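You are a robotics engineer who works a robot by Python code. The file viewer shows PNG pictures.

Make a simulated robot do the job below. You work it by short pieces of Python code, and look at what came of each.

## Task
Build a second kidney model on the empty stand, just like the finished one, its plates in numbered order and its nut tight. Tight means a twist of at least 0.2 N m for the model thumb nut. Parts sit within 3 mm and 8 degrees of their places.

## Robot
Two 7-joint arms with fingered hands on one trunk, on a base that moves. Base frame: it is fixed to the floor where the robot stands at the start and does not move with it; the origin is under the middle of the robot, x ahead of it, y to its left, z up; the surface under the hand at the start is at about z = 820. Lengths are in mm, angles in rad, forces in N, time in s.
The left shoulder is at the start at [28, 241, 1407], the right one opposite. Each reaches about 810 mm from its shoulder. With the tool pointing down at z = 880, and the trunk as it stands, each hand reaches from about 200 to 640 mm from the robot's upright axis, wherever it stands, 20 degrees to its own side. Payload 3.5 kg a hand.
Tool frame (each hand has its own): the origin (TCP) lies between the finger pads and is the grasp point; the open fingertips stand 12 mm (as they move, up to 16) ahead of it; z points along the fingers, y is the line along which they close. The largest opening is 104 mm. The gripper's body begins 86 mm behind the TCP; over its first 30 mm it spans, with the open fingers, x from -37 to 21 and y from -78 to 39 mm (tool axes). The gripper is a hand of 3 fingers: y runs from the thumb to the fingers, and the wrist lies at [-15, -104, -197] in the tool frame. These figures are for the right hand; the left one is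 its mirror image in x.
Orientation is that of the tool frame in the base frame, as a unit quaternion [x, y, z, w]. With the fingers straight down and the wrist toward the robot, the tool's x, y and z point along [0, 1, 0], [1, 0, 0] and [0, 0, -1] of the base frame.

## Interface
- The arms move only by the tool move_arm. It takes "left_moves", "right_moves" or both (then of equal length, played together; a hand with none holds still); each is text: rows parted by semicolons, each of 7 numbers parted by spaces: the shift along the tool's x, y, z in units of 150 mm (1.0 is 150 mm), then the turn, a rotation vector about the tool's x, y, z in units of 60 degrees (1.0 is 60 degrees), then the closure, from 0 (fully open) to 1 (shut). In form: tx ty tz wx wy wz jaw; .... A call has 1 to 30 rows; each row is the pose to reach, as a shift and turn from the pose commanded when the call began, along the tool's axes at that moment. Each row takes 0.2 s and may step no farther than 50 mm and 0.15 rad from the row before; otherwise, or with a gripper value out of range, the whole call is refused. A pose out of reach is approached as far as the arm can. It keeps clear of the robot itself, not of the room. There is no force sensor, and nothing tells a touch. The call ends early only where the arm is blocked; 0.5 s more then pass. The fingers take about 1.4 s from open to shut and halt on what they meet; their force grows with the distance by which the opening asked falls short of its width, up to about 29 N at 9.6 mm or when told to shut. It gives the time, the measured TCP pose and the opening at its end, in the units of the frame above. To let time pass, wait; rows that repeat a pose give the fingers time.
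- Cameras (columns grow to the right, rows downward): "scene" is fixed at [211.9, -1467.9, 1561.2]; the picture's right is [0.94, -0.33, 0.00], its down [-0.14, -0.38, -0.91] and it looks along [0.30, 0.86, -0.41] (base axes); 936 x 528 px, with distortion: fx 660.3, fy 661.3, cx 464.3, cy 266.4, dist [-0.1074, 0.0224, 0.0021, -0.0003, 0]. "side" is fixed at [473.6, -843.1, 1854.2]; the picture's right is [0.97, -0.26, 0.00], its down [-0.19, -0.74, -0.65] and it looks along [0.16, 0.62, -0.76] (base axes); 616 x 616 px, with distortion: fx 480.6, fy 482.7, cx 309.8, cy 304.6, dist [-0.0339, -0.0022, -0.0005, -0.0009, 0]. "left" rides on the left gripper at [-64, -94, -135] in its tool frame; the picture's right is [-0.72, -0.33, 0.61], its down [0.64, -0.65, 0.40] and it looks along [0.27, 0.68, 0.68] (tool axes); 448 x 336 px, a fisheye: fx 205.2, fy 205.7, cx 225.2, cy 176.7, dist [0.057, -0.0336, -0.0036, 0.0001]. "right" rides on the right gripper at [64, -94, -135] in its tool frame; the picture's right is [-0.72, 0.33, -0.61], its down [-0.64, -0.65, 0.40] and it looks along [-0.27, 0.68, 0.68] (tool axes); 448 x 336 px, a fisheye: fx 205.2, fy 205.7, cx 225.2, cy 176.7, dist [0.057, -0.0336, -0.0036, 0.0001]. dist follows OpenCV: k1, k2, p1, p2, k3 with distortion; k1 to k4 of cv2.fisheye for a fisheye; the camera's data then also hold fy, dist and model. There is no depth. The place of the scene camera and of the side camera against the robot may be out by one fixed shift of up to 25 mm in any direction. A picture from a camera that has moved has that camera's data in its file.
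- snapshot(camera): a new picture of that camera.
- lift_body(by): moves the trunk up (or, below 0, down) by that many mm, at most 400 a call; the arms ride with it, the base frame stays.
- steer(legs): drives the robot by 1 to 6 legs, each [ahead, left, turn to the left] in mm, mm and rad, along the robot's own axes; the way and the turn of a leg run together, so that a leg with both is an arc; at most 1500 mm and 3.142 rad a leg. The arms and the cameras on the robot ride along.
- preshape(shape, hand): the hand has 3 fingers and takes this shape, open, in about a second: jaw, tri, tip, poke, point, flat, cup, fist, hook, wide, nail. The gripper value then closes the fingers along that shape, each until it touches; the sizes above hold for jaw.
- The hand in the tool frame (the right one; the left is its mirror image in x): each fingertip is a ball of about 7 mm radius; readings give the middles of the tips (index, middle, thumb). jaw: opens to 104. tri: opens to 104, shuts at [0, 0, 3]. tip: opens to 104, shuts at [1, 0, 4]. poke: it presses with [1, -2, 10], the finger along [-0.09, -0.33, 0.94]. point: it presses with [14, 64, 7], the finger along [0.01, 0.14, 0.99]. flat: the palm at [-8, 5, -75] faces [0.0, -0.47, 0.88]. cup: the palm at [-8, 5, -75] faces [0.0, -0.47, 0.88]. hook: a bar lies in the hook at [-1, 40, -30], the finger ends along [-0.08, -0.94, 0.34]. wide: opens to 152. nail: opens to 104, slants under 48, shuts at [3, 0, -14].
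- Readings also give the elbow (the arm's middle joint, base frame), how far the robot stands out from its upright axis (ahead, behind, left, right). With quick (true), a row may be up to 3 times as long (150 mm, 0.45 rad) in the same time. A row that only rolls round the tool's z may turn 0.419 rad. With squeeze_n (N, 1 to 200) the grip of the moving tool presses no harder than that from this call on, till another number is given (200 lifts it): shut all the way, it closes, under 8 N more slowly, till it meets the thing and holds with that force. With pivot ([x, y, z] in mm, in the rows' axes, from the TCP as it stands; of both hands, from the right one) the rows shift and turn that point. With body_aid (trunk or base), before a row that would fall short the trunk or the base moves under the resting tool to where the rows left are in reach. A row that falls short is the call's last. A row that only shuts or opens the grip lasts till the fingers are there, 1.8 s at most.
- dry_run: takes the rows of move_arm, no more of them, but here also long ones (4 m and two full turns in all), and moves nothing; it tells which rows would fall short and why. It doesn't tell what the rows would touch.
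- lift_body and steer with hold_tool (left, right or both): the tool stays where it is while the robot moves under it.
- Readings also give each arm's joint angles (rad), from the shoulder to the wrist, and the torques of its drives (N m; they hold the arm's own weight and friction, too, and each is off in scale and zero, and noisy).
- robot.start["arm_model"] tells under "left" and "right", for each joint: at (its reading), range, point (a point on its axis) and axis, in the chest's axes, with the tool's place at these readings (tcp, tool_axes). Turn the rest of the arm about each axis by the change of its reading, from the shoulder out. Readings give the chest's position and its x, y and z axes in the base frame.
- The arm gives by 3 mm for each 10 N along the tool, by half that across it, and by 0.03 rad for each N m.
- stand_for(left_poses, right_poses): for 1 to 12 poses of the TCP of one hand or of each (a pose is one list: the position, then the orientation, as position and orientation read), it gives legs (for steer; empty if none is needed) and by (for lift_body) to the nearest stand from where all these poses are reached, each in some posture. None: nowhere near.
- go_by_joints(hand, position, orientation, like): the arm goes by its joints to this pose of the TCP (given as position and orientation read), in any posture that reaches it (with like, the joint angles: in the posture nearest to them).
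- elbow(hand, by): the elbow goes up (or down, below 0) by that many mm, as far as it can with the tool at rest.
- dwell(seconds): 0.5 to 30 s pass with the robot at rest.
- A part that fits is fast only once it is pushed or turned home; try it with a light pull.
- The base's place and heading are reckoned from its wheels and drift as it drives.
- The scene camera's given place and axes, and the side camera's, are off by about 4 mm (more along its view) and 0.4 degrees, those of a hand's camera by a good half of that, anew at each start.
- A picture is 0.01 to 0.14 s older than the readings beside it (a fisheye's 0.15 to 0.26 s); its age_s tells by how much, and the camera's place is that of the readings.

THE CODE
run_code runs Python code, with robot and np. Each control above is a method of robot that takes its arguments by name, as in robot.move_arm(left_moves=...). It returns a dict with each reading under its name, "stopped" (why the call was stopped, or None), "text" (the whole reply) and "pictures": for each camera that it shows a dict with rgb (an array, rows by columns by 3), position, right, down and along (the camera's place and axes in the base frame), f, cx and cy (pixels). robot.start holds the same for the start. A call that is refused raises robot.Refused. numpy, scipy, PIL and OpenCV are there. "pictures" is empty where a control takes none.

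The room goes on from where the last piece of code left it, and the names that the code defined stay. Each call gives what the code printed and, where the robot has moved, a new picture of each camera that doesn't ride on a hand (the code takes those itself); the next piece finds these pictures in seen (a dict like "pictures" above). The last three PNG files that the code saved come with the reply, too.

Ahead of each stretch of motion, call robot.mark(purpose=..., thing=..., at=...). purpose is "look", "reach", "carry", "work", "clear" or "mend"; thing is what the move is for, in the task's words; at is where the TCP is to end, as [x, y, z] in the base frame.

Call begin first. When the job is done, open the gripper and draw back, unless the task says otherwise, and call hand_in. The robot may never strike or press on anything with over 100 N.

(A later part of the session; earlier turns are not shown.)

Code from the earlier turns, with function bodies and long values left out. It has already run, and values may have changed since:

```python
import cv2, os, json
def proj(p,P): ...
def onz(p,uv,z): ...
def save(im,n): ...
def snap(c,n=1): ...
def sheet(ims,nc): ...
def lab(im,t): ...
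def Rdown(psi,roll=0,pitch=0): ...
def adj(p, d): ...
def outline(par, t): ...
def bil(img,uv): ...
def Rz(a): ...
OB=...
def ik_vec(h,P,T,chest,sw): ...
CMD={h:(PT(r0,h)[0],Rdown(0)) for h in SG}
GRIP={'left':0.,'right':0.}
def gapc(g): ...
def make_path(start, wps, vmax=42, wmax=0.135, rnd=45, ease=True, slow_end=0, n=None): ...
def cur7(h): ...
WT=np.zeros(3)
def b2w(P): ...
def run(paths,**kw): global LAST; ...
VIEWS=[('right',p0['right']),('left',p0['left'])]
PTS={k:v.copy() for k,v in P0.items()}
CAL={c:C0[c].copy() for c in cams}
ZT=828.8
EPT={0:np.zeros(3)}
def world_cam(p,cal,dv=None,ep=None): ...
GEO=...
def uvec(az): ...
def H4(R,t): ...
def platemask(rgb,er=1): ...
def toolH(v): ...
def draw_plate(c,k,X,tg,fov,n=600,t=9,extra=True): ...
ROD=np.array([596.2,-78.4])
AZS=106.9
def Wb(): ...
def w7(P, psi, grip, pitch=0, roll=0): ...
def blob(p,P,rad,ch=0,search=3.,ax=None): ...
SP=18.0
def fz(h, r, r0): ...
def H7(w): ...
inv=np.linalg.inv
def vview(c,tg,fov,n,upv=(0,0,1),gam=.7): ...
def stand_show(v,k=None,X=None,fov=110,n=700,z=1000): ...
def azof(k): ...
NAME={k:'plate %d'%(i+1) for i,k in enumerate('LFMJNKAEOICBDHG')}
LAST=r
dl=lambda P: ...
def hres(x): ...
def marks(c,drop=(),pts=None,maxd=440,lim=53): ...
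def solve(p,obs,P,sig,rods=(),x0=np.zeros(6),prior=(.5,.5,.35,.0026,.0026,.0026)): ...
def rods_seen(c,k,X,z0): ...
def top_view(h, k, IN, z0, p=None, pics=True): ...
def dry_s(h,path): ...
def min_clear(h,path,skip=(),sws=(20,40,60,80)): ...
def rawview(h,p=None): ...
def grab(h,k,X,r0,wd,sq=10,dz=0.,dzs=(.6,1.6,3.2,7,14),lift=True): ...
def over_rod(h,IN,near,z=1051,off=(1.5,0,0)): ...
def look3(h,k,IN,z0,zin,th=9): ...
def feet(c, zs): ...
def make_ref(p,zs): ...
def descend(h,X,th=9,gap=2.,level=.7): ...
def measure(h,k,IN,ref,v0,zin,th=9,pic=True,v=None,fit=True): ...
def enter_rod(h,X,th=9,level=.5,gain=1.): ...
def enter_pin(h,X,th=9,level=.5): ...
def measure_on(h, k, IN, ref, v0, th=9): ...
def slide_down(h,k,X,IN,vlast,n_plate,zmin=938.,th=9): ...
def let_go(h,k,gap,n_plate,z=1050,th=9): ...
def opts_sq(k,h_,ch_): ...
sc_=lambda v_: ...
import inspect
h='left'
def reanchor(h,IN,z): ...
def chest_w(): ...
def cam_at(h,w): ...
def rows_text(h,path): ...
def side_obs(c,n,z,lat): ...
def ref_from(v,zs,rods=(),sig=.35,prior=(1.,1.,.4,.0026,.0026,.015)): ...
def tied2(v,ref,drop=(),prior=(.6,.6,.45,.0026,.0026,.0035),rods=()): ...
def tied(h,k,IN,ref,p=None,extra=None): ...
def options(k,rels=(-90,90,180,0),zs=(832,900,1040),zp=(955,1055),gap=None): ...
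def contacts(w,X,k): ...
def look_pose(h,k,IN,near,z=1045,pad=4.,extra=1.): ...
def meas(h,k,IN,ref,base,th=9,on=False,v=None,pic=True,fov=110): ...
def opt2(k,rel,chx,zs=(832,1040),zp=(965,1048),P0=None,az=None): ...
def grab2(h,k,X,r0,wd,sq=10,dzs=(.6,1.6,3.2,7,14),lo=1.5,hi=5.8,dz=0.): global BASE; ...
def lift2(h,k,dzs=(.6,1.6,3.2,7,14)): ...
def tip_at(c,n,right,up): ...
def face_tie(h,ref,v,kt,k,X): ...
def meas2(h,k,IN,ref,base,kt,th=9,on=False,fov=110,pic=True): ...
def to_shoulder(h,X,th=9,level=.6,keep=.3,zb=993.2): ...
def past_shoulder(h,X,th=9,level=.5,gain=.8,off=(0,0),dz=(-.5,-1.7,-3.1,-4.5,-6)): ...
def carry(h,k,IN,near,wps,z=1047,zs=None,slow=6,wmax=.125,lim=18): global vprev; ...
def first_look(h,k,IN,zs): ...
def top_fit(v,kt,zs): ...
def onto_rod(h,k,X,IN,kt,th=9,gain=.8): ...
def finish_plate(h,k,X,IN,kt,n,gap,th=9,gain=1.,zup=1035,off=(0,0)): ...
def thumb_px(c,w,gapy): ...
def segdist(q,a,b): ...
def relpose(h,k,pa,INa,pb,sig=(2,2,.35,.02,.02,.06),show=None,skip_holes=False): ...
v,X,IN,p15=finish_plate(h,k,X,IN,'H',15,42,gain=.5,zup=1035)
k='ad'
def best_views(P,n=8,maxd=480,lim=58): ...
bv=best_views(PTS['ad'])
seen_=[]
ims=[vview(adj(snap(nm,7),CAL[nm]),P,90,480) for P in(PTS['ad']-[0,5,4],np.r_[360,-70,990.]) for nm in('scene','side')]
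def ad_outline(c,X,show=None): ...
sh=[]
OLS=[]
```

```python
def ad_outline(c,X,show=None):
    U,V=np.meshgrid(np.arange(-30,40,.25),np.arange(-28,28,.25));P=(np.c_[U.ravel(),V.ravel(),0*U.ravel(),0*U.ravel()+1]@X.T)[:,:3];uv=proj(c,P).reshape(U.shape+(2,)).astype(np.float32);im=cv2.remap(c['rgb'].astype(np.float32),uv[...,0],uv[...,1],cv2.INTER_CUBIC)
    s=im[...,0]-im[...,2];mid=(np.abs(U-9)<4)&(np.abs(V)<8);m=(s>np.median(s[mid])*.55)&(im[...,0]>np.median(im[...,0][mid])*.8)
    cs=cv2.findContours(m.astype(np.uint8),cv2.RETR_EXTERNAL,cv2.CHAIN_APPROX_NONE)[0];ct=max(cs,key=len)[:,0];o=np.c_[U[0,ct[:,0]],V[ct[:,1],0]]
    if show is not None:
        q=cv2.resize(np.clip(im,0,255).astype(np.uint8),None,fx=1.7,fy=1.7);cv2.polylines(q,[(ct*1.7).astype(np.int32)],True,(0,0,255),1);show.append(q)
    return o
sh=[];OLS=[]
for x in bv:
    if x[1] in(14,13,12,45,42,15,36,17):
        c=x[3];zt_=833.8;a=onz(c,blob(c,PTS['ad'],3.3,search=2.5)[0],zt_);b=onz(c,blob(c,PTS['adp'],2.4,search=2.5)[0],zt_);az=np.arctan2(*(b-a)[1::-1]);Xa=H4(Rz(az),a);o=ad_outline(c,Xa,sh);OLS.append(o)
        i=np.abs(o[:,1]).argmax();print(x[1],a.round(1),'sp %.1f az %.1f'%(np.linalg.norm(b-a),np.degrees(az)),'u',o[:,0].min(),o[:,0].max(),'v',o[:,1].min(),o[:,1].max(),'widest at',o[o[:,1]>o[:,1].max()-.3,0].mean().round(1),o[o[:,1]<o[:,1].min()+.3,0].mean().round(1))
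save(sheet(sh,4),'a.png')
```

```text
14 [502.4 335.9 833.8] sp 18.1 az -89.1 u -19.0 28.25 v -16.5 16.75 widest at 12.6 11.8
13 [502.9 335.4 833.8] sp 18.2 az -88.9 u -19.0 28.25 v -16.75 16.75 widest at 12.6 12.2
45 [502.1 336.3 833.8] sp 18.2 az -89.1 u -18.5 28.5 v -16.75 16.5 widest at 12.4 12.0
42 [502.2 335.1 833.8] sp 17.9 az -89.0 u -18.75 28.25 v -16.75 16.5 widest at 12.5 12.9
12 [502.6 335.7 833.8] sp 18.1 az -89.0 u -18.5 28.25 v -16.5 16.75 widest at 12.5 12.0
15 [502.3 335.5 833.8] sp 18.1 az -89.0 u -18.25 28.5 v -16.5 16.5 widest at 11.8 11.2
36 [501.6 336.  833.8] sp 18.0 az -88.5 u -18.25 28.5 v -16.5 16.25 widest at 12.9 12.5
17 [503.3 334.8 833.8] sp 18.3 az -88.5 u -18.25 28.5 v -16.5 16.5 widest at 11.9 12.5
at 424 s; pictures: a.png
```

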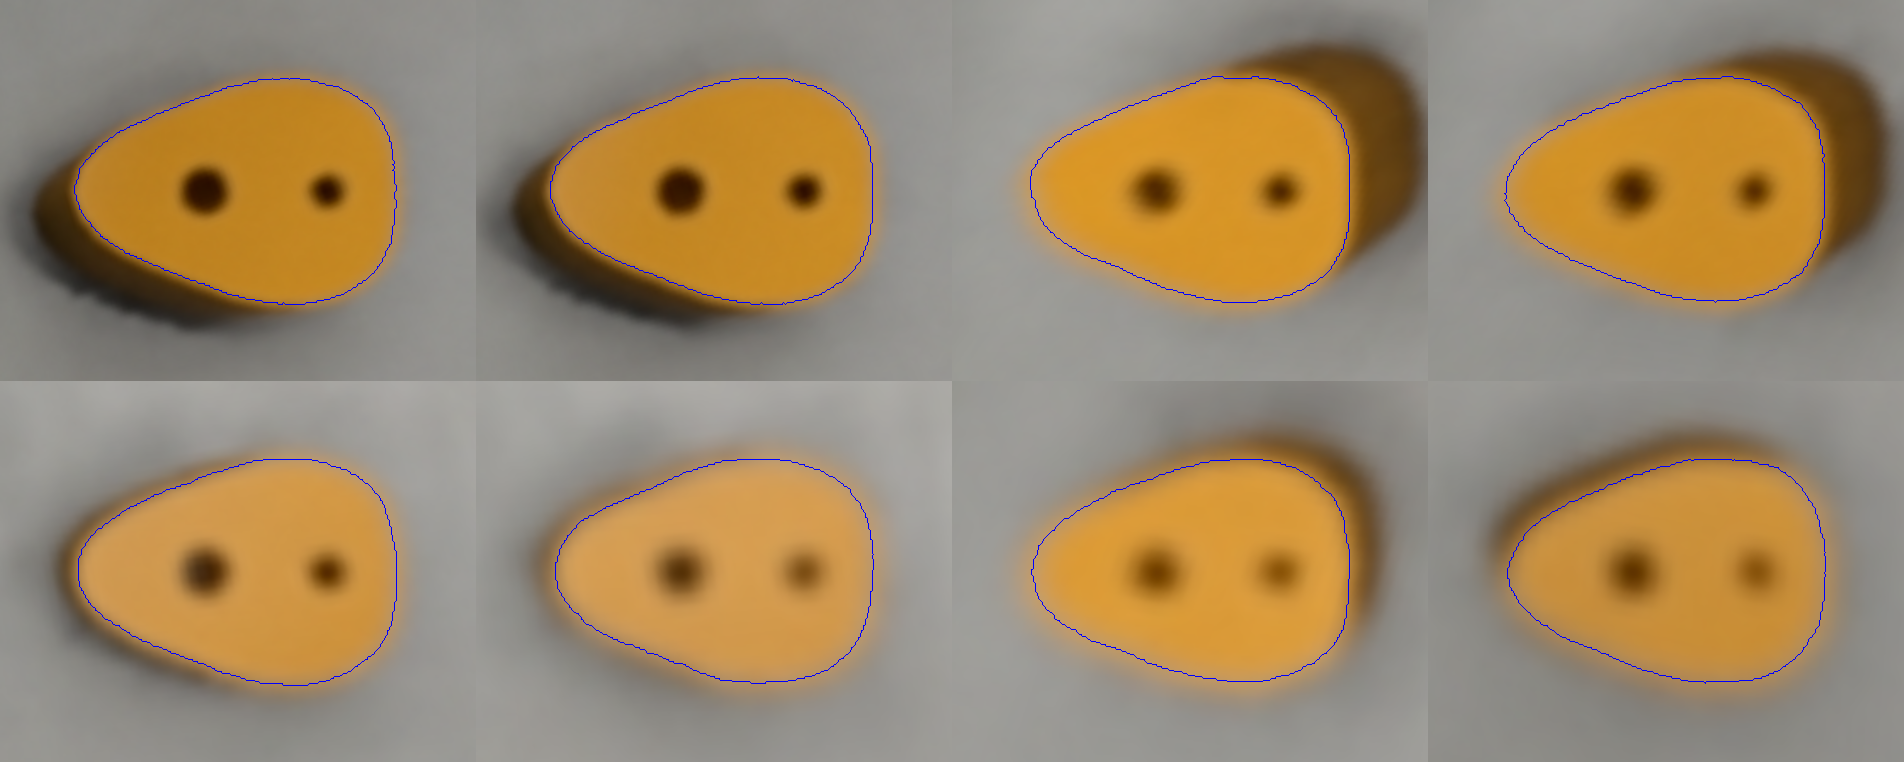

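```python
_outline0=globals().get('_outline0',outline)
def outline(par,t):
    x,y,az,a,b,c,nd=par
    if nd>=0: return _outline0(par,t)
    u=c+a*np.cos(t);v=(b/1.068)*np.sin(t)*(1-nd*np.cos(t));return np.stack([x+u*np.cos(az)-v*np.sin(az),y+u*np.sin(az)+v*np.cos(az)],-1)
GEO['ad']=(48.,34.2,4.75,-.4);ims=[]
for x in bv:
    if x[1] in(14,45,53):
        c=x[3];a=onz(c,blob(c,PTS['ad'],3.3,search=2.5)[0],833.8);b=onz(c,blob(c,PTS['adp'],2.4,search=2.5)[0],833.8);Xa=H4(Rz(np.arctan2(*(b-a)[1::-1])),a);ims.append(draw_plate(c,'ad',Xa,a-[0,5,5],65,620,t=13,extra=False))
save(np.hstack(ims),'a.png')
OB['stack2']=((*ROD,930),(*(ROD+uvec(AZS)[:2]*6),958),28)
options('ad',rels=(90,),zs=(832,900,1000),zp=(995,1050))
psi=azof(k)+90;Pg=PTS['ad']+uvec(azof(k))*9.5;Pg[2]=860;HL=w7(Pg,psi,gapc(48),-.6);w0=cur7(h);print(HL)
path=make_path(w0,[[560,60,1045,-95,0,-.3,HL[6]],[505,290,1020,-15,0,-.6,HL[6]],[*HL[:2],930,*HL[3:]],HL],slow_end=4,wmax=.142);print(len(path),d:=dry_s(h,path));m=min_clear(h,path)
o=ik_vec(h,b2w(path[:,:3]),np.array([Rz(WT[2])@Rdown(*w[3:6]) for w in path]),chest_w(),np.radians([40,60,80]));print(o['mar'].round(2).T)
```

```text
yaw 1 832 d [500.] mar [0.63 0.57 0.41] cl [132. 136. 140.] tors [104. 132. 168.] q7 -0.72 hand 56 table2
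 yaw 1 900 d [453.] mar [0.6  0.46 0.26] cl [161. 173. 183.] tors [ 97. 131. 173.] q7 -0.50 hand 72 table2
 yaw 1 1000 d [397.] mar [0.59 0.33 0.07] cl [219. 233. 247.] tors [111. 146. 185.] q7 -0.30 hand 129 blue
 yaw -162 995 d [513.] mar [-0.03  0.17  0.37] cl [126. 120. 116.] tors [192. 224. 247.] q7 -2.03 hand 14 stack2
 yaw -162 1050 d [494.] mar [-0.12  0.1   0.32] cl [123. 118. 114.] tors [204. 238. 260.] q7 -1.91 hand 60 stack2

[491.817 334.795 860.      1.541   0.     -0.6     0.538]
25 every row is in reach
hand 24 blue at row 15; arm 114 at row 1; torso 167
[[-0.1  -0.07 -0.03  0.02  0.06  0.11  0.16  0.21  0.25  0.29  0.33  0.36  0.4   0.44  0.48  0.52  0.56  0.59  0.6   0.61  0.59  0.58  0.58  0.59  0.59]
 [ 0.12  0.16  0.21  0.27  0.32  0.38  0.43  0.48  0.53  0.58  0.6   0.52  0.47  0.42  0.39  0.36  0.34  0.33  0.33  0.36  0.4   0.45  0.48  0.51  0.51]
 [ 0.35  0.39  0.45  0.51  0.57  0.64  0.7   0.76  0.59  0.43  0.32  0.23  0.18  0.14  0.11  0.08  0.07  0.06  0.07  0.12  0.18  0.24  0.3   0.33  0.34]]
at 424 s; pictures: scene, side, a.png
```

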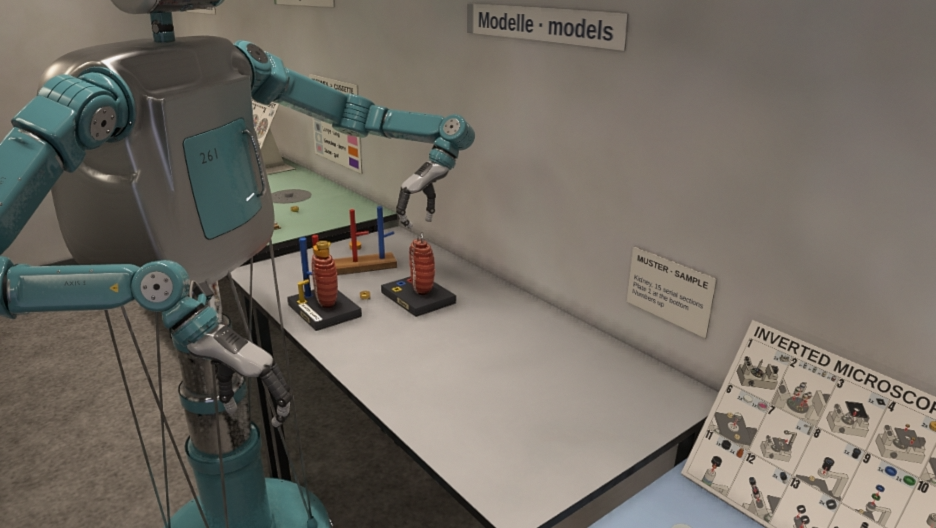

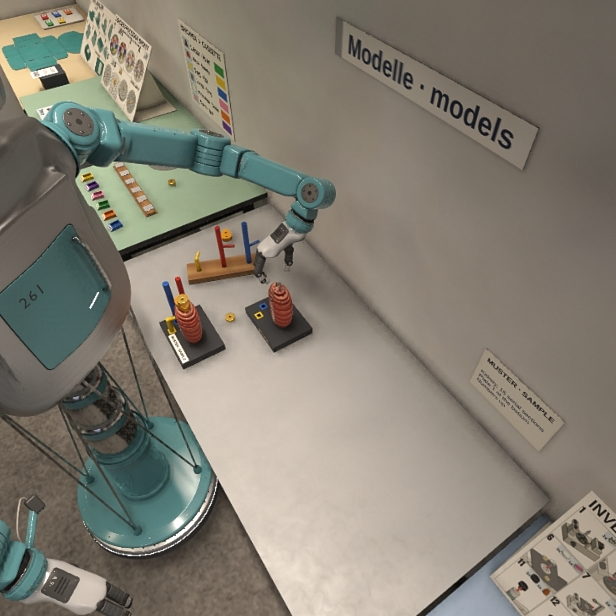

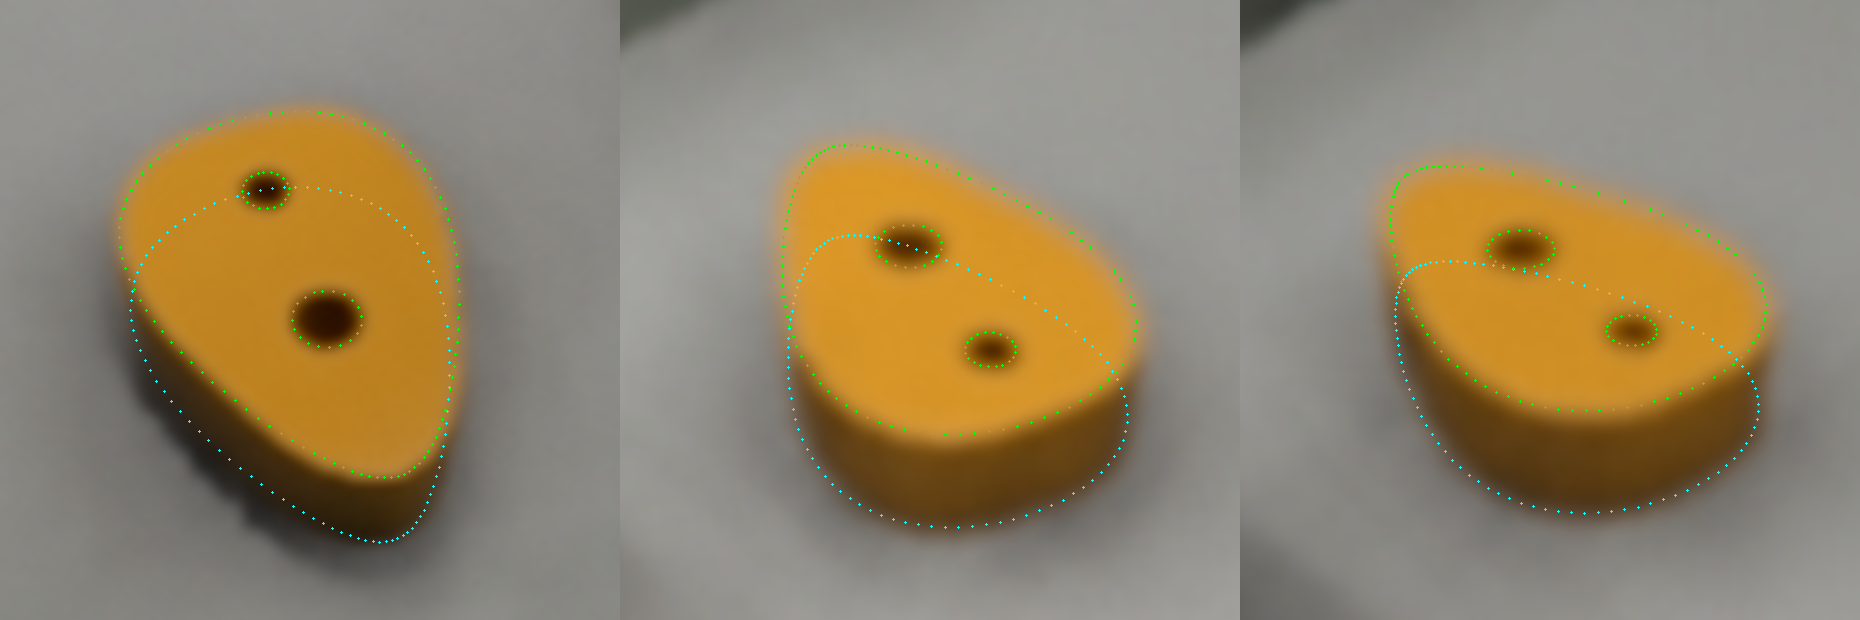

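```python
GEO['ad']=(48.8,35.,4.85,-.4);TA=13.;ZA=833.7
path=make_path(w0,[[560,60,1048,-95,0,-.3,HL[6]],[500,295,1035,-15,0,-.6,HL[6]],[*HL[:2],930,*HL[3:]],HL],slow_end=4,wmax=.142);print(len(path),d:=dry_s(h,path));m=min_clear(h,path)
def ad_pose(c,P=None,Pp=None,search=3.):
    a=onz(c,blob(c,PTS['ad'] if P is None else P,3.3,search=search)[0],ZA);b=onz(c,blob(c,PTS['adp'] if Pp is None else Pp,2.4,search=search)[0],ZA);az=np.arctan2(*(b-a)[1::-1]);d=np.linalg.norm(b-a);print('ad',a.round(2),'spacing %.2f az %.1f'%(d,np.degrees(az)));return H4(Rz(az),a+(b-a)/d*(d-SP)*.4)
if m>20 and d.startswith('every'):
    robot.mark(purpose='reach',thing='adrenal gland',at=[float(x) for x in (*HL[:2],832.)])
    r=run({h:path});v=rawview(h);print(toolH(v)[:3,3]-b2w(CMD[h][0]));X=ad_pose(v['c'])
    save(sheet([draw_plate(v['c'],k,X,PTS[k],110,700,t=TA,extra=False),vview(v['c'],PTS[k],110,700)],2),'a.png');save(cv2.resize(v['p']['rgb'],None,fx=2,fy=2,interpolation=cv2.INTER_CUBIC),'b.png')
```

```text
26 every row is in reach
hand 28 rod at row 0; arm 114 at row 1; torso 167
t432.4 left pos [492.2 334.7 858.6] err [ 0.4 -0.1 -1.4] rot err [-0.08 -0.29 -0.08] gap 45.4 swivel -165 q [0.66, 1.43, -2.42, 1.42, 2.12, 0.82, 0.23] tips [[-5.9, 30.9, 4.7], [10.8, 30.8, 4.4], [-0.1, -31.1, 3.4]]
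[ 0.117 -0.22  -0.536]
ad [502.49 335.77 833.7 ] spacing 18.30 az -88.9
at 432 s; pictures: scene, side, a.png, b.png
```

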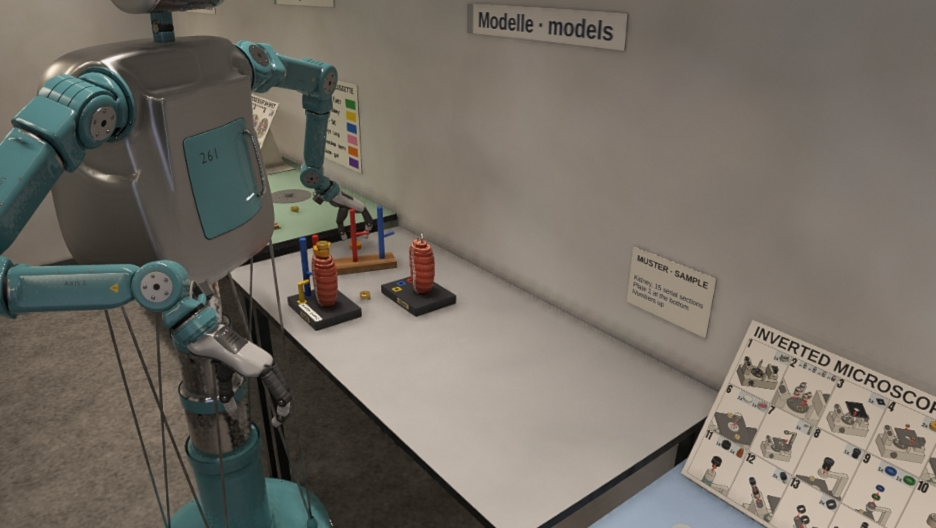

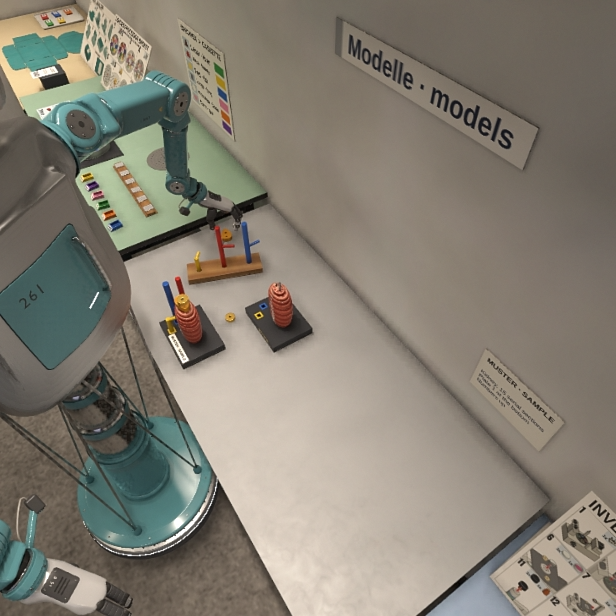

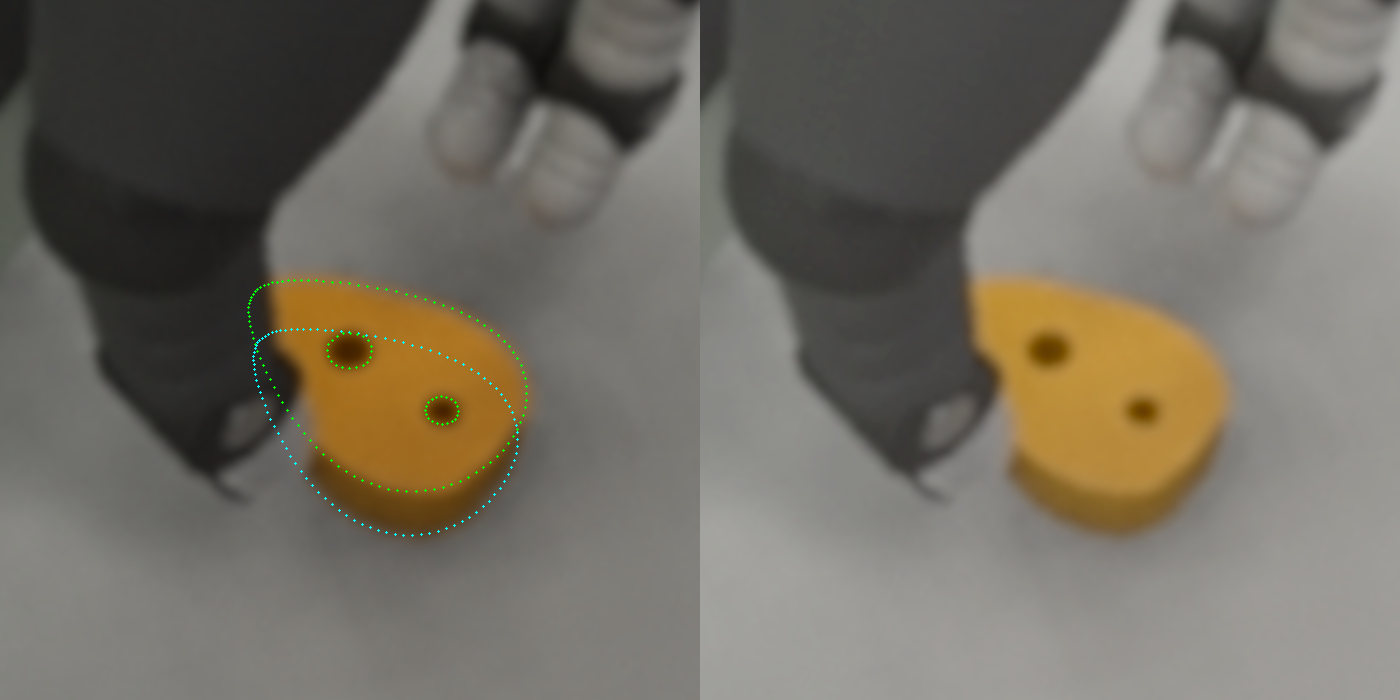

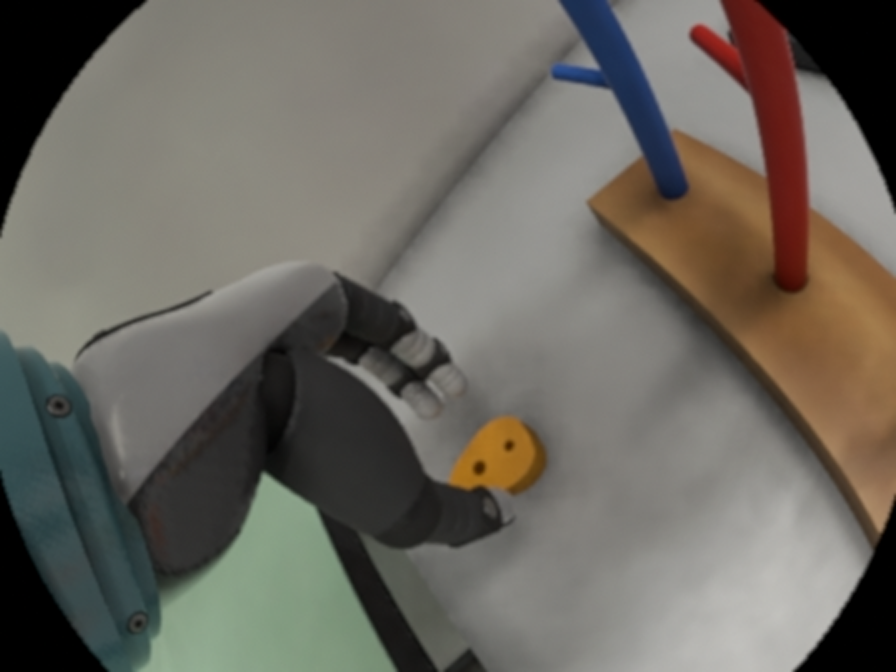

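```python
print(LAST['text']);E_=b2w(np.array(LAST['left_elbow']));print(E_,dl(E_))
vAd_hover=v
def ad_rows(X,v,u=9.3,zt=10.6,yoff=3.):
    psi=np.degrees(np.arctan2(X[1,0],X[0,0]))+90-2;T=Rdown(psi);P=(X@[u,0,0,1])[:3]+T[:,0]*-0+T[:,1]*yoff;P[2]=ZT-9+zt;err=toolH(v)[:3,3]-b2w(CMD[h][0]);w=w7(P-err*[.8,.8,.7],psi,gapc(46),-.6);H_=cur7(h)[2]-w[2]
    return np.array([w+np.r_[0,0,d,0,0,0,0] for d in(H_*.72,10,3.5,1,0)])
rows=ad_rows(X,v,u=10.3);print(rows.round(2),contacts(rows[-1],X,k),dry_s(h,rows))
INg=inv(Wb()@H7(rows[-1]))@X;print(INg[:3,3])
tg=over_rod(h,INg,-163,z=1048,off=(9,12,0));print(tg)
pth=make_path(rows[-1],[[rows[-1][0],rows[-1][1],930,0,0,-.6,1],[500,295,1040,-15,0,-.6,1],[560,60,1055,-95,0,-.3,1],tg],vmax=36,wmax=.142);pth[:,6]=GRIP[h]
print(len(pth),robot.dry_run(left_moves=rows_text(h,pth[-30:]))['text'])
```

```text
time_s: 432.4
left_position: [492.2, 334.7, 858.6]
left_orientation: [0.698, 0.716, 0.005, 0.006]
left_finger_gap: 45.4
left_shape: jaw
left_fingertips: [[-5.9, 30.9, 4.7], [10.8, 30.8, 4.4], [-0.1, -31.1, 3.4]]
left_joint angles: [0.658, 1.426, -2.421, 1.419, 2.119, 0.815, 0.229]
left_joint torques: [0.71, 9.2, -0.91, -0.66, 0.07, 0.77, -0.06]
left_elbow: [408.5, 279.8, 1321.0]
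right_position: [178.7, -651.3, 993.7]
right_orientation: [0.878, 0.478, 0.004, 0.005]
right_finger_gap: 68.3
right_shape: jaw
right_fingertips: [[5.7, 39.8, 4.2], [-10.7, 39.9, 4.1], [-0.4, -41.3, 2.7]]
right_joint angles: [-0.298, 1.019, -0.079, 2.107, 0.532, -0.929, 0.625]
right_joint torques: [4.25, 7.58, 5.13, 3.0, -0.16, 0.46, -0.01]
right_elbow: [-192.8, -561.1, 1228.9]
left joints allow a turn about the tool's z of: [1.396, -0.524]
trunk travel left (down, up): [-484.0, 270.0]
robot x, y, heading: [74.0, -142.2, -0.576]
stands out: [437.0, 240.0, 682.0, 573.0]
chest position: [80.8, -148.6, 1388.6]
chest axes: [[0.8376, -0.5456, -0.0276], [0.5458, 0.8379, 0.0], [0.0231, -0.015, 0.9996]]
[ 419.111  271.948 1321.   ] [ 483.  127. 1321.]
[[494.55 334.04 852.05  -0.4    0.    -0.6    0.56]
 [494.55 334.04 841.62  -0.4    0.    -0.6    0.56]
 [494.55 334.04 835.12  -0.4    0.    -0.6    0.56]
 [494.55 334.04 832.62  -0.4    0.    -0.6    0.56]
 [494.55 334.04 831.62  -0.4    0.    -0.6    0.56]] [(np.float64(21.5), np.float64(-7.0)), (np.float64(18.9), np.float64(21.0)), (np.float64(-27.2), np.float64(4.0))] every row is in reach
[10.119 -3.241 -2.113]
[ 574.709  -73.056 1045.921 -163.611    0.      -0.6      1.   ]
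26 left hand would fall short: row 26 (row 26: joint 1, 2 at its end (1 is at the shoulder); short by 5.0 mm and 0.035 rad; another posture of the arm reaches the last pose; with body_aid the robot looks for a place from which the rows are in reach)
left fingertips at the last pose, as now bent (base frame): [[543.0, -76.0, 1042.0], [549.0, -92.0, 1042.0], [604.0, -65.0, 1042.0]]
at 432 s; pictures: scene, side
```

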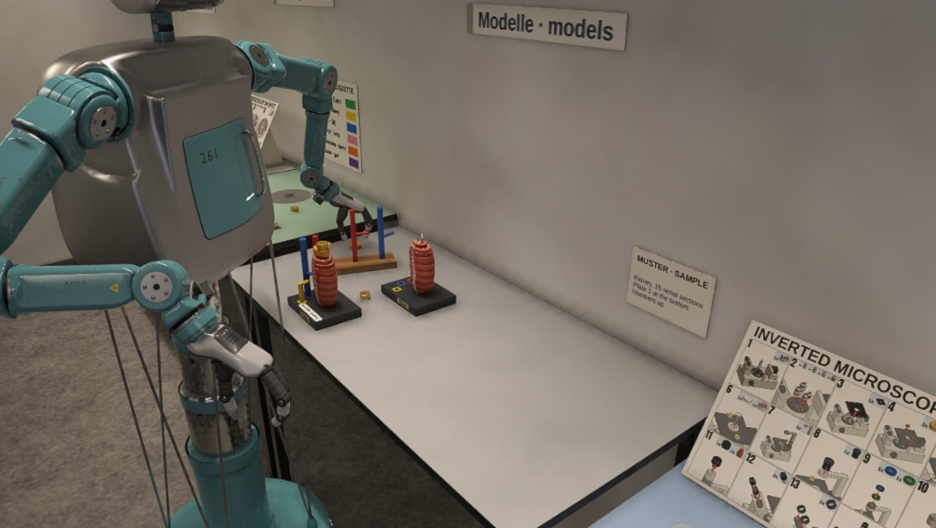

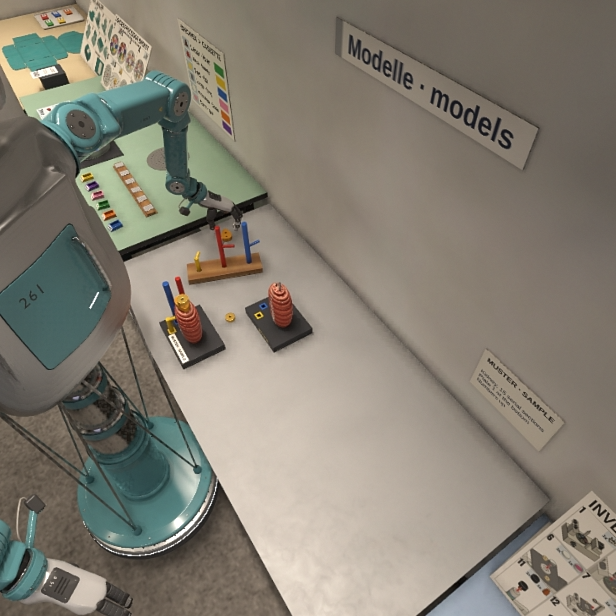

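```python
def dry_long(h,pts):
    t=robot.dry_run(**{h+'_moves':rows_text(h,np.array(pts,float))})['text'].split('\n')[0];return t[:170]
g=GRIP[h];wg=rows[-1].copy();wg[6]=g
end=[[*tg[:6],g],[583,-61,1020,-163.6,0,-.6,g],[583,-61,992,-163.6,0,-.6,g],[583,-61,1040,-163.6,0,-.6,g]]
routes={'A':[[495,334,1030,0,0,0,g],[560,60,1055,-95,0,0,g]],
 'B':[[495,334,1030,-60,0,0,g],[540,150,1060,-130,0,0,g]],
 'C':[[495,334,1030,0,0,0,g],[560,0,1060,-10,0,0,g],[575,-60,1055,-90,0,0,g]],
 'D':[[495,334,1030,20,0,0,g],[590,50,1060,0,0,0,g],[590,-40,1055,-80,0,0,g]],
 'E':[[495,334,1030,-90,0,0,g],[500,200,1060,-160,0,0,g]],
 'F':[[495,334,1030,0,0,0,g],[450,100,1060,0,0,0,g],[540,-60,1055,-90,0,0,g]]}
for n,rt_ in routes.items(): print(n,dry_long(h,[wg]+rt_+end))
def fam(P,yaw,sws=range(20,240,20)):
    o=ik_vec(h,np.array([P],float),np.array([Rdown(yaw)]),chest_w(),np.radians(np.array(sws)));return o['q'][0],o['E'][0]
for P,yaw in(([502,330,858],0),([502,330,1030],0),([583,-77,1046],-163)):
    q,E=fam(P,yaw);print(P,yaw);print(np.c_[np.arange(20,240,20),q.round(2),E.round(0)])
```

```text
A left hand would fall short: row 4, 5, 6, 7 (row 4: joint 1, 2 at its end (1 is at the shoulder); short by 5.0 mm and 0.035 rad; another posture of the arm reaches the las
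B every row is in reach
C left hand would fall short: row 3, 4, 5, 6, 7, 8 (row 3: joint 2, 5 at its end (1 is at the shoulder); short by 51.0 mm and 0.017 rad; another posture of the arm reaches 
D left hand would fall short: row 3, 4, 5, 6, 7, 8 (row 3: joint 2, 5 at its end (1 is at the shoulder); short by 56.0 mm and 0.07 rad; another posture of the arm reaches t
E every row is in reach
F left hand would fall short: row 3, 4, 6, 7, 8 (row 3: joint 4 at its end (1 is at the shoulder); short by 66.0 mm and 0.0 rad; another posture of the arm reaches the last
[502, 330, 858] 0
[[  20.     -0.23    0.15    1.41    1.39    0.8    -1.1    -0.99  219.    135.   1102.  ]
 [  40.     -0.44    0.21    1.17    1.39    0.97   -0.92   -0.81  186.    175.   1124.  ]
 [  60.     -0.63    0.31    0.95    1.39    1.13   -0.71   -0.66  169.    219.   1157.  ]
 [  80.     -0.81    0.46    0.74    1.39    1.26   -0.5    -0.51  171.    260.   1196.  ]
 [ 100.     -0.95    0.63    0.54    1.39    1.39   -0.27   -0.36  191.    294.   1237.  ]
 [ 120.     -1.08    0.83    0.34    1.39    1.37   -0.04   -0.07  227.    317.   1275.  ]
 [ 140.     -1.16    1.03    0.14    1.39   -1.42   -0.19    2.98  274.    325.   1306.  ]
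 [ 160.     -1.16    1.25   -0.14    1.39   -1.31   -0.42    3.13  327.    318.   1325.  ]
 [ 180.     -0.69    1.44   -0.88    1.39   -1.18   -0.64   -3.    380.    297.   1330.  ]
 [ 200.      0.81    1.39   -2.64    1.39   -1.03   -0.84   -2.85  425.    264.   1322.  ]
 [ 220.      1.01    1.18   -3.11    1.39   -0.87   -1.03   -2.68  458.    223.   1300.  ]]
[502, 330, 1030] 0
[[  20.     -0.3     0.23    1.52    1.9     0.81   -1.57   -0.62  214.    166.   1116.  ]
 [  40.     -0.58    0.26    1.37    1.9     0.97   -1.34   -0.44  164.    211.   1152.  ]
 [  60.     -0.86    0.34    1.23    1.9     1.11   -1.08   -0.28  134.    255.   1206.  ]
 [  80.     -1.13    0.44    1.12    1.9     1.21   -0.81   -0.13  126.    292.   1272.  ]
 [ 100.     -1.41    0.57    1.03    1.9     1.28   -0.53    0.02  143.    320.   1341.  ]
 [ 120.     -1.7     0.72    0.99    1.9     1.26   -0.25    0.24  182.    333.   1405.  ]
 [ 140.     -2.03    0.87    1.01    1.9    -0.64   -0.07    2.34  237.    331.   1456.  ]
 [ 160.     -2.43    1.      1.12    1.9    -1.29   -0.34   -3.09  304.    313.   1489.  ]
 [ 180.     -2.95    1.09    1.36    1.9    -1.27   -0.62   -2.91  373.    283.   1499.  ]
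 [ 200.      2.72    1.11    1.69    1.9    -1.18   -0.89   -2.76  436.    243.   1485.  ]
 [ 220.      2.16    1.03    1.97    1.9    -1.07   -1.16   -2.62  486.    198.   1449.  ]]
[583, -77, 1046] -163
[[  20.      0.55    0.43    0.04    1.39    0.99   -2.34   -2.03  443.     50.   1166.  ]
 [  40.      0.58    0.64   -0.25    1.39    1.33   -2.13   -1.91  461.     96.   1193.  ]
 [  60.      0.7     0.84   -0.6     1.39    1.6    -1.9    -1.88  482.    129.   1235.  ]
 [  80.      0.96    0.98   -1.09    1.39    1.85   -1.67   -1.92  501.    144.   1286.  ]
 [ 100.      1.35    1.02   -1.69    1.39    2.12   -1.46   -2.01  518.    140.   1340.  ]
 [ 120.      1.7     0.93   -2.26    1.39    2.41   -1.28   -2.16  529.    117.   1391.  ]
 [ 140.      1.91    0.76   -2.69    1.39    2.74   -1.16   -2.37  534.     78.   1432.  ]
 [ 160.      1.98    0.56   -3.01    1.39    3.11   -1.11   -2.62  532.     28.   1458.  ]
 [ 180.      1.98    0.34    3.      1.39   -2.8    -1.14   -2.87  523.    -27.   1467.  ]
 [ 200.      1.92    0.14    2.73    1.39   -2.46   -1.26   -3.09  508.    -81.   1457.  ]
 [ 220.      1.81   -0.05    2.46    1.39   -2.16   -1.43    3.04  490.   -127.   1430.  ]]
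at 432 s; pictures: scene, side
```

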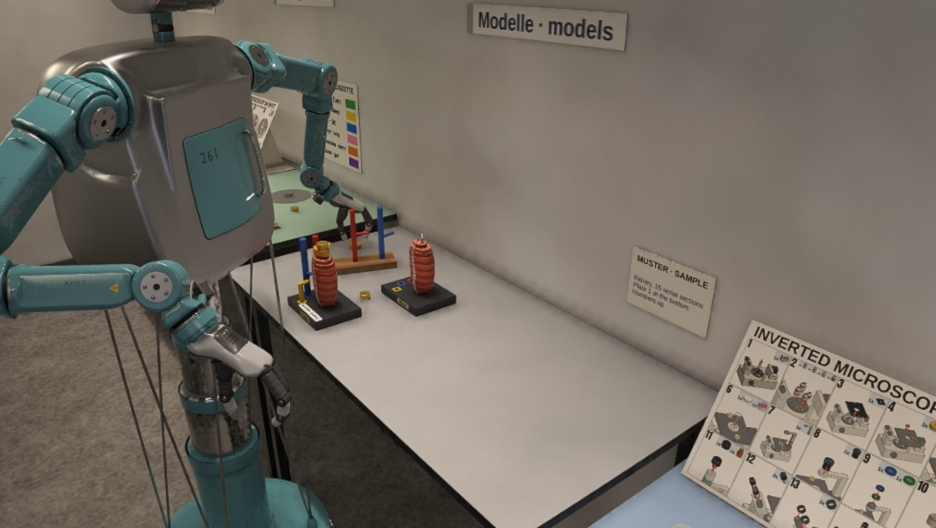

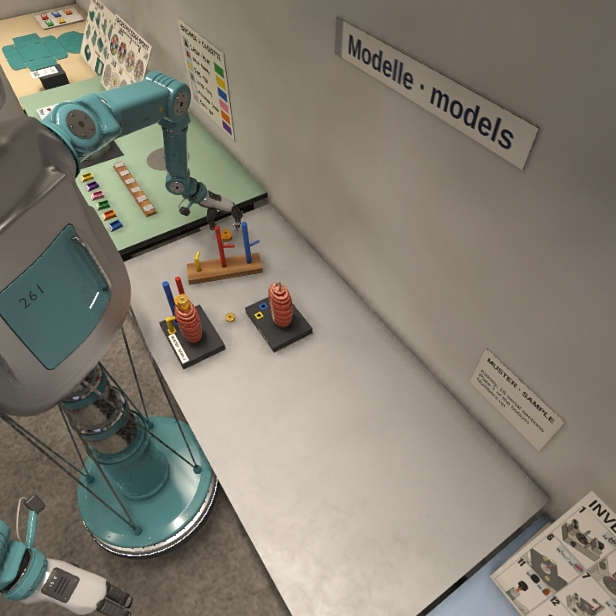

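```python
print(rows, X.round(2), cur7('left'))
im=draw_plate(v['c'],'ad',X,X[:3,3],100,800,extra=False)
save(sheet([im,vview(v['c'],X[:3,3],100,800)],2),'a.png')
save(cv2.resize(v['p']['rgb'],None,fx=3,fy=3,interpolation=cv2.INTER_CUBIC),'b.png')
```

```text
[[494.552 334.04  852.054  -0.398   0.     -0.6     0.558]
 [494.552 334.04  841.621  -0.398   0.     -0.6     0.558]
 [494.552 334.04  835.121  -0.398   0.     -0.6     0.558]
 [494.552 334.04  832.621  -0.398   0.     -0.6     0.558]
 [494.552 334.04  831.621  -0.398   0.     -0.6     0.558]] [[  0.02   1.     0.   502.5 ]
 [ -1.     0.02  -0.   335.65]
 [ -0.     0.     1.   833.7 ]
 [  0.     0.     0.     1.  ]] [491.817 334.795 860.      1.541   0.     -0.6     0.538]
at 432 s; pictures: a.png, b.png
```

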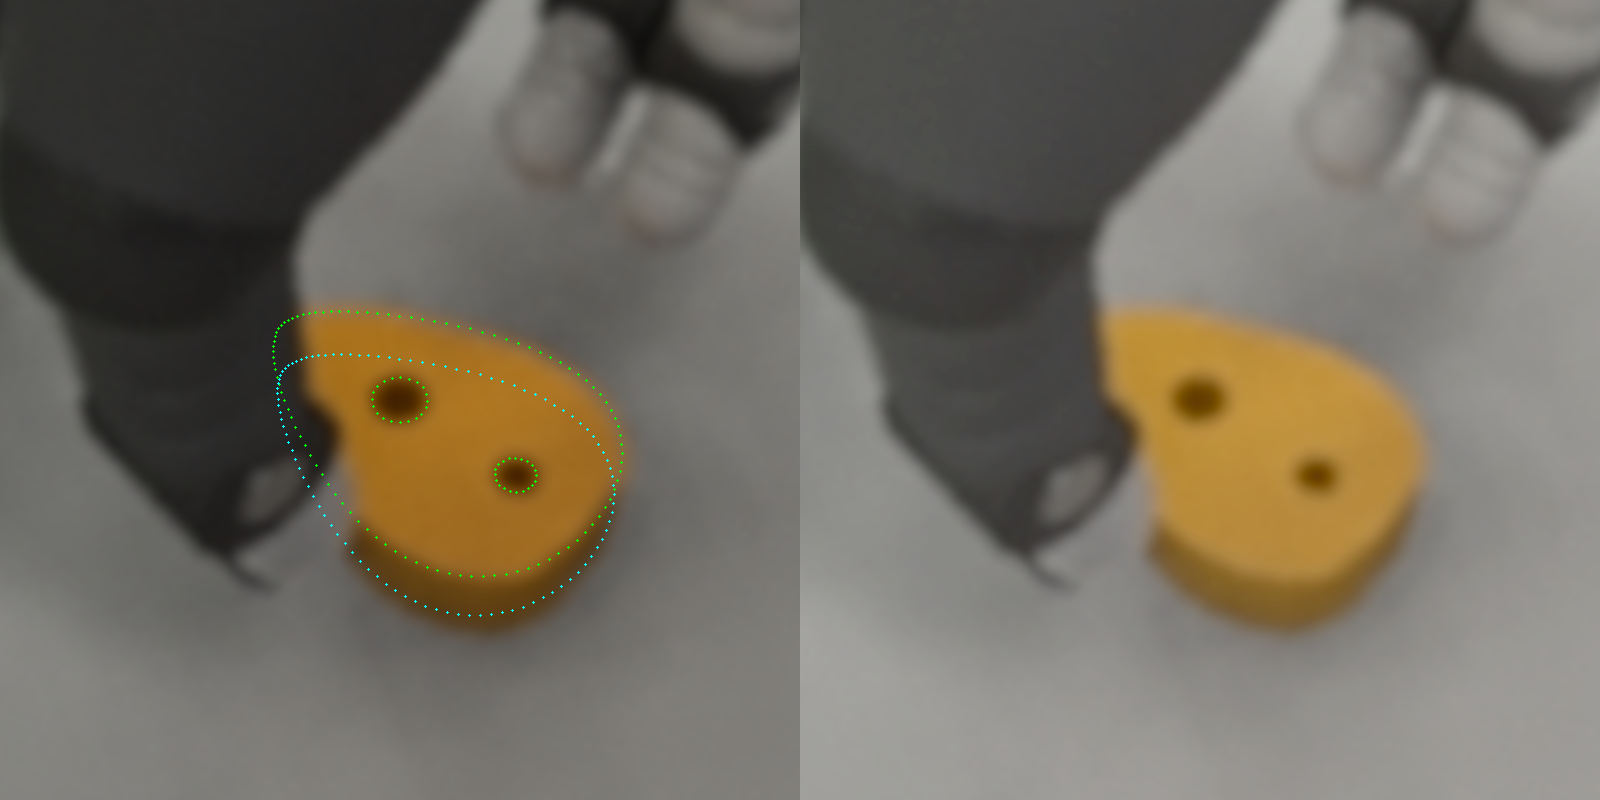

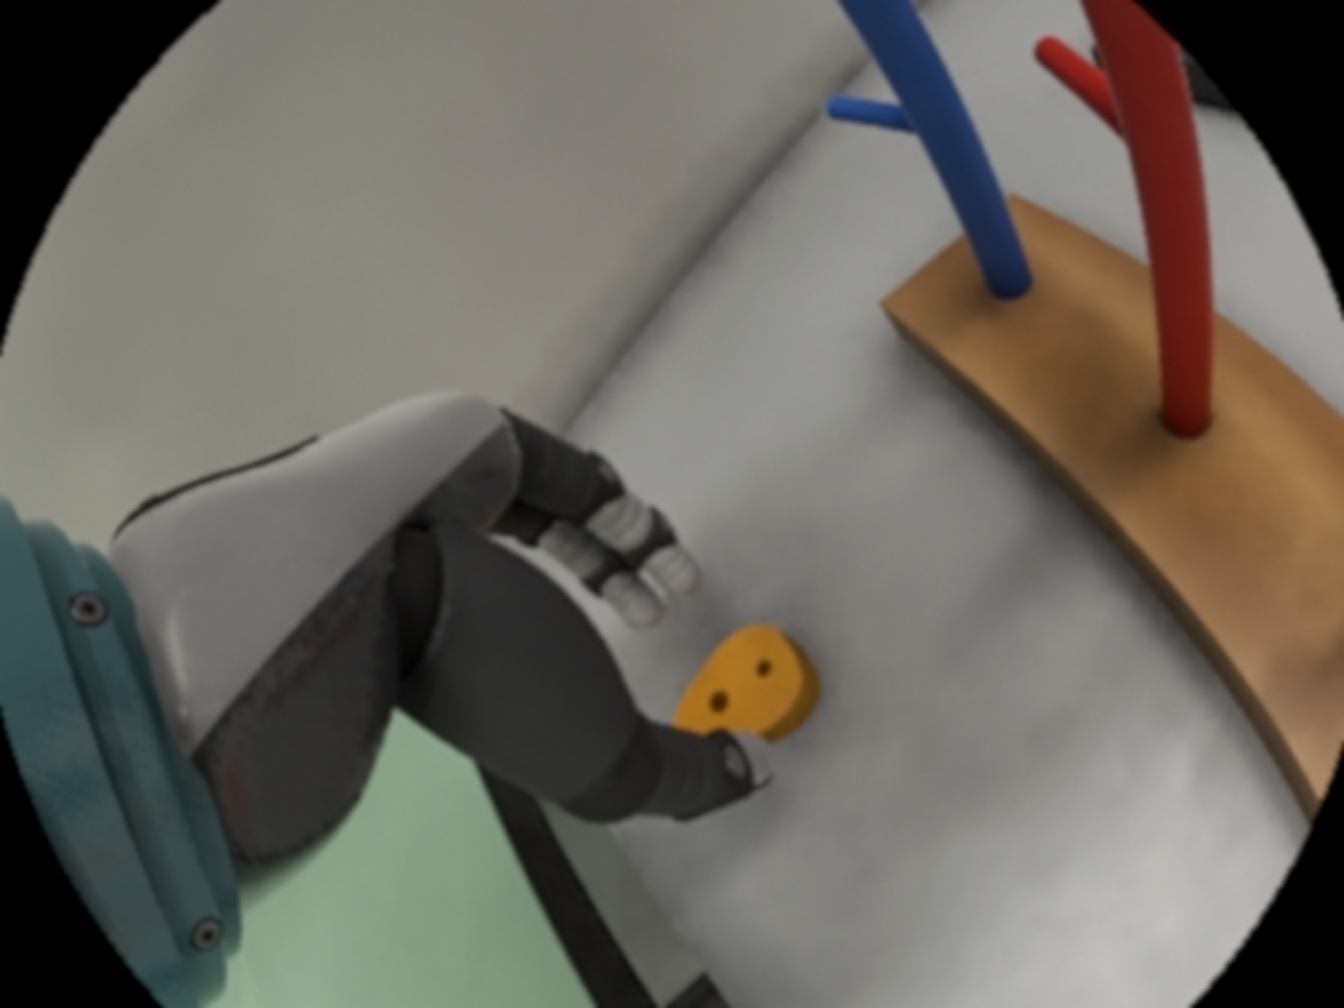

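```python
h='left';k='ad'
rows[-1,2]-=.5
print(contacts(rows[-1],X,'ad'),dry_s(h,rows))
r0=LAST;r=run({h:rows});print(fz(h,r,r0))
v2=rawview(h);X2=ad_pose(v2['c']);print(X2[:3,3],contacts(cur7(h),X2,'ad'))
save(sheet([draw_plate(v2['c'],'ad',X2,X2[:3,3],100,800,t=13,extra=False),vview(v2['c'],X2[:3,3],100,800)],2),'a.png')
```

```text
[(np.float64(21.5), np.float64(-7.0)), (np.float64(18.9), np.float64(21.0)), (np.float64(-27.2), np.float64(4.0))] every row is in reach
t433.9 left pos [495.7 335.3 831.8] err [1.1 1.3 0.7] rot err [ 0.   -0.05 -0.09] gap 46.5 swivel -162 q [0.46, 1.33, -2.26, 1.27, 2.08, 0.81, 0.3] tips [[-6.5, 29.0, 3.7], [10.8, 30.8, 4.4], [0.2, -32.0, 2.7]]
[-1.9 -1.6  7.2]
ad [502.14 334.95 833.7 ] spacing 18.06 az -89.0
[502.143 334.93  833.7  ] [(np.float64(21.2), np.float64(-6.0)), (np.float64(18.3), np.float64(22.0)), (np.float64(-27.5), np.float64(5.0))]
at 434 s; pictures: scene, side, a.png
```

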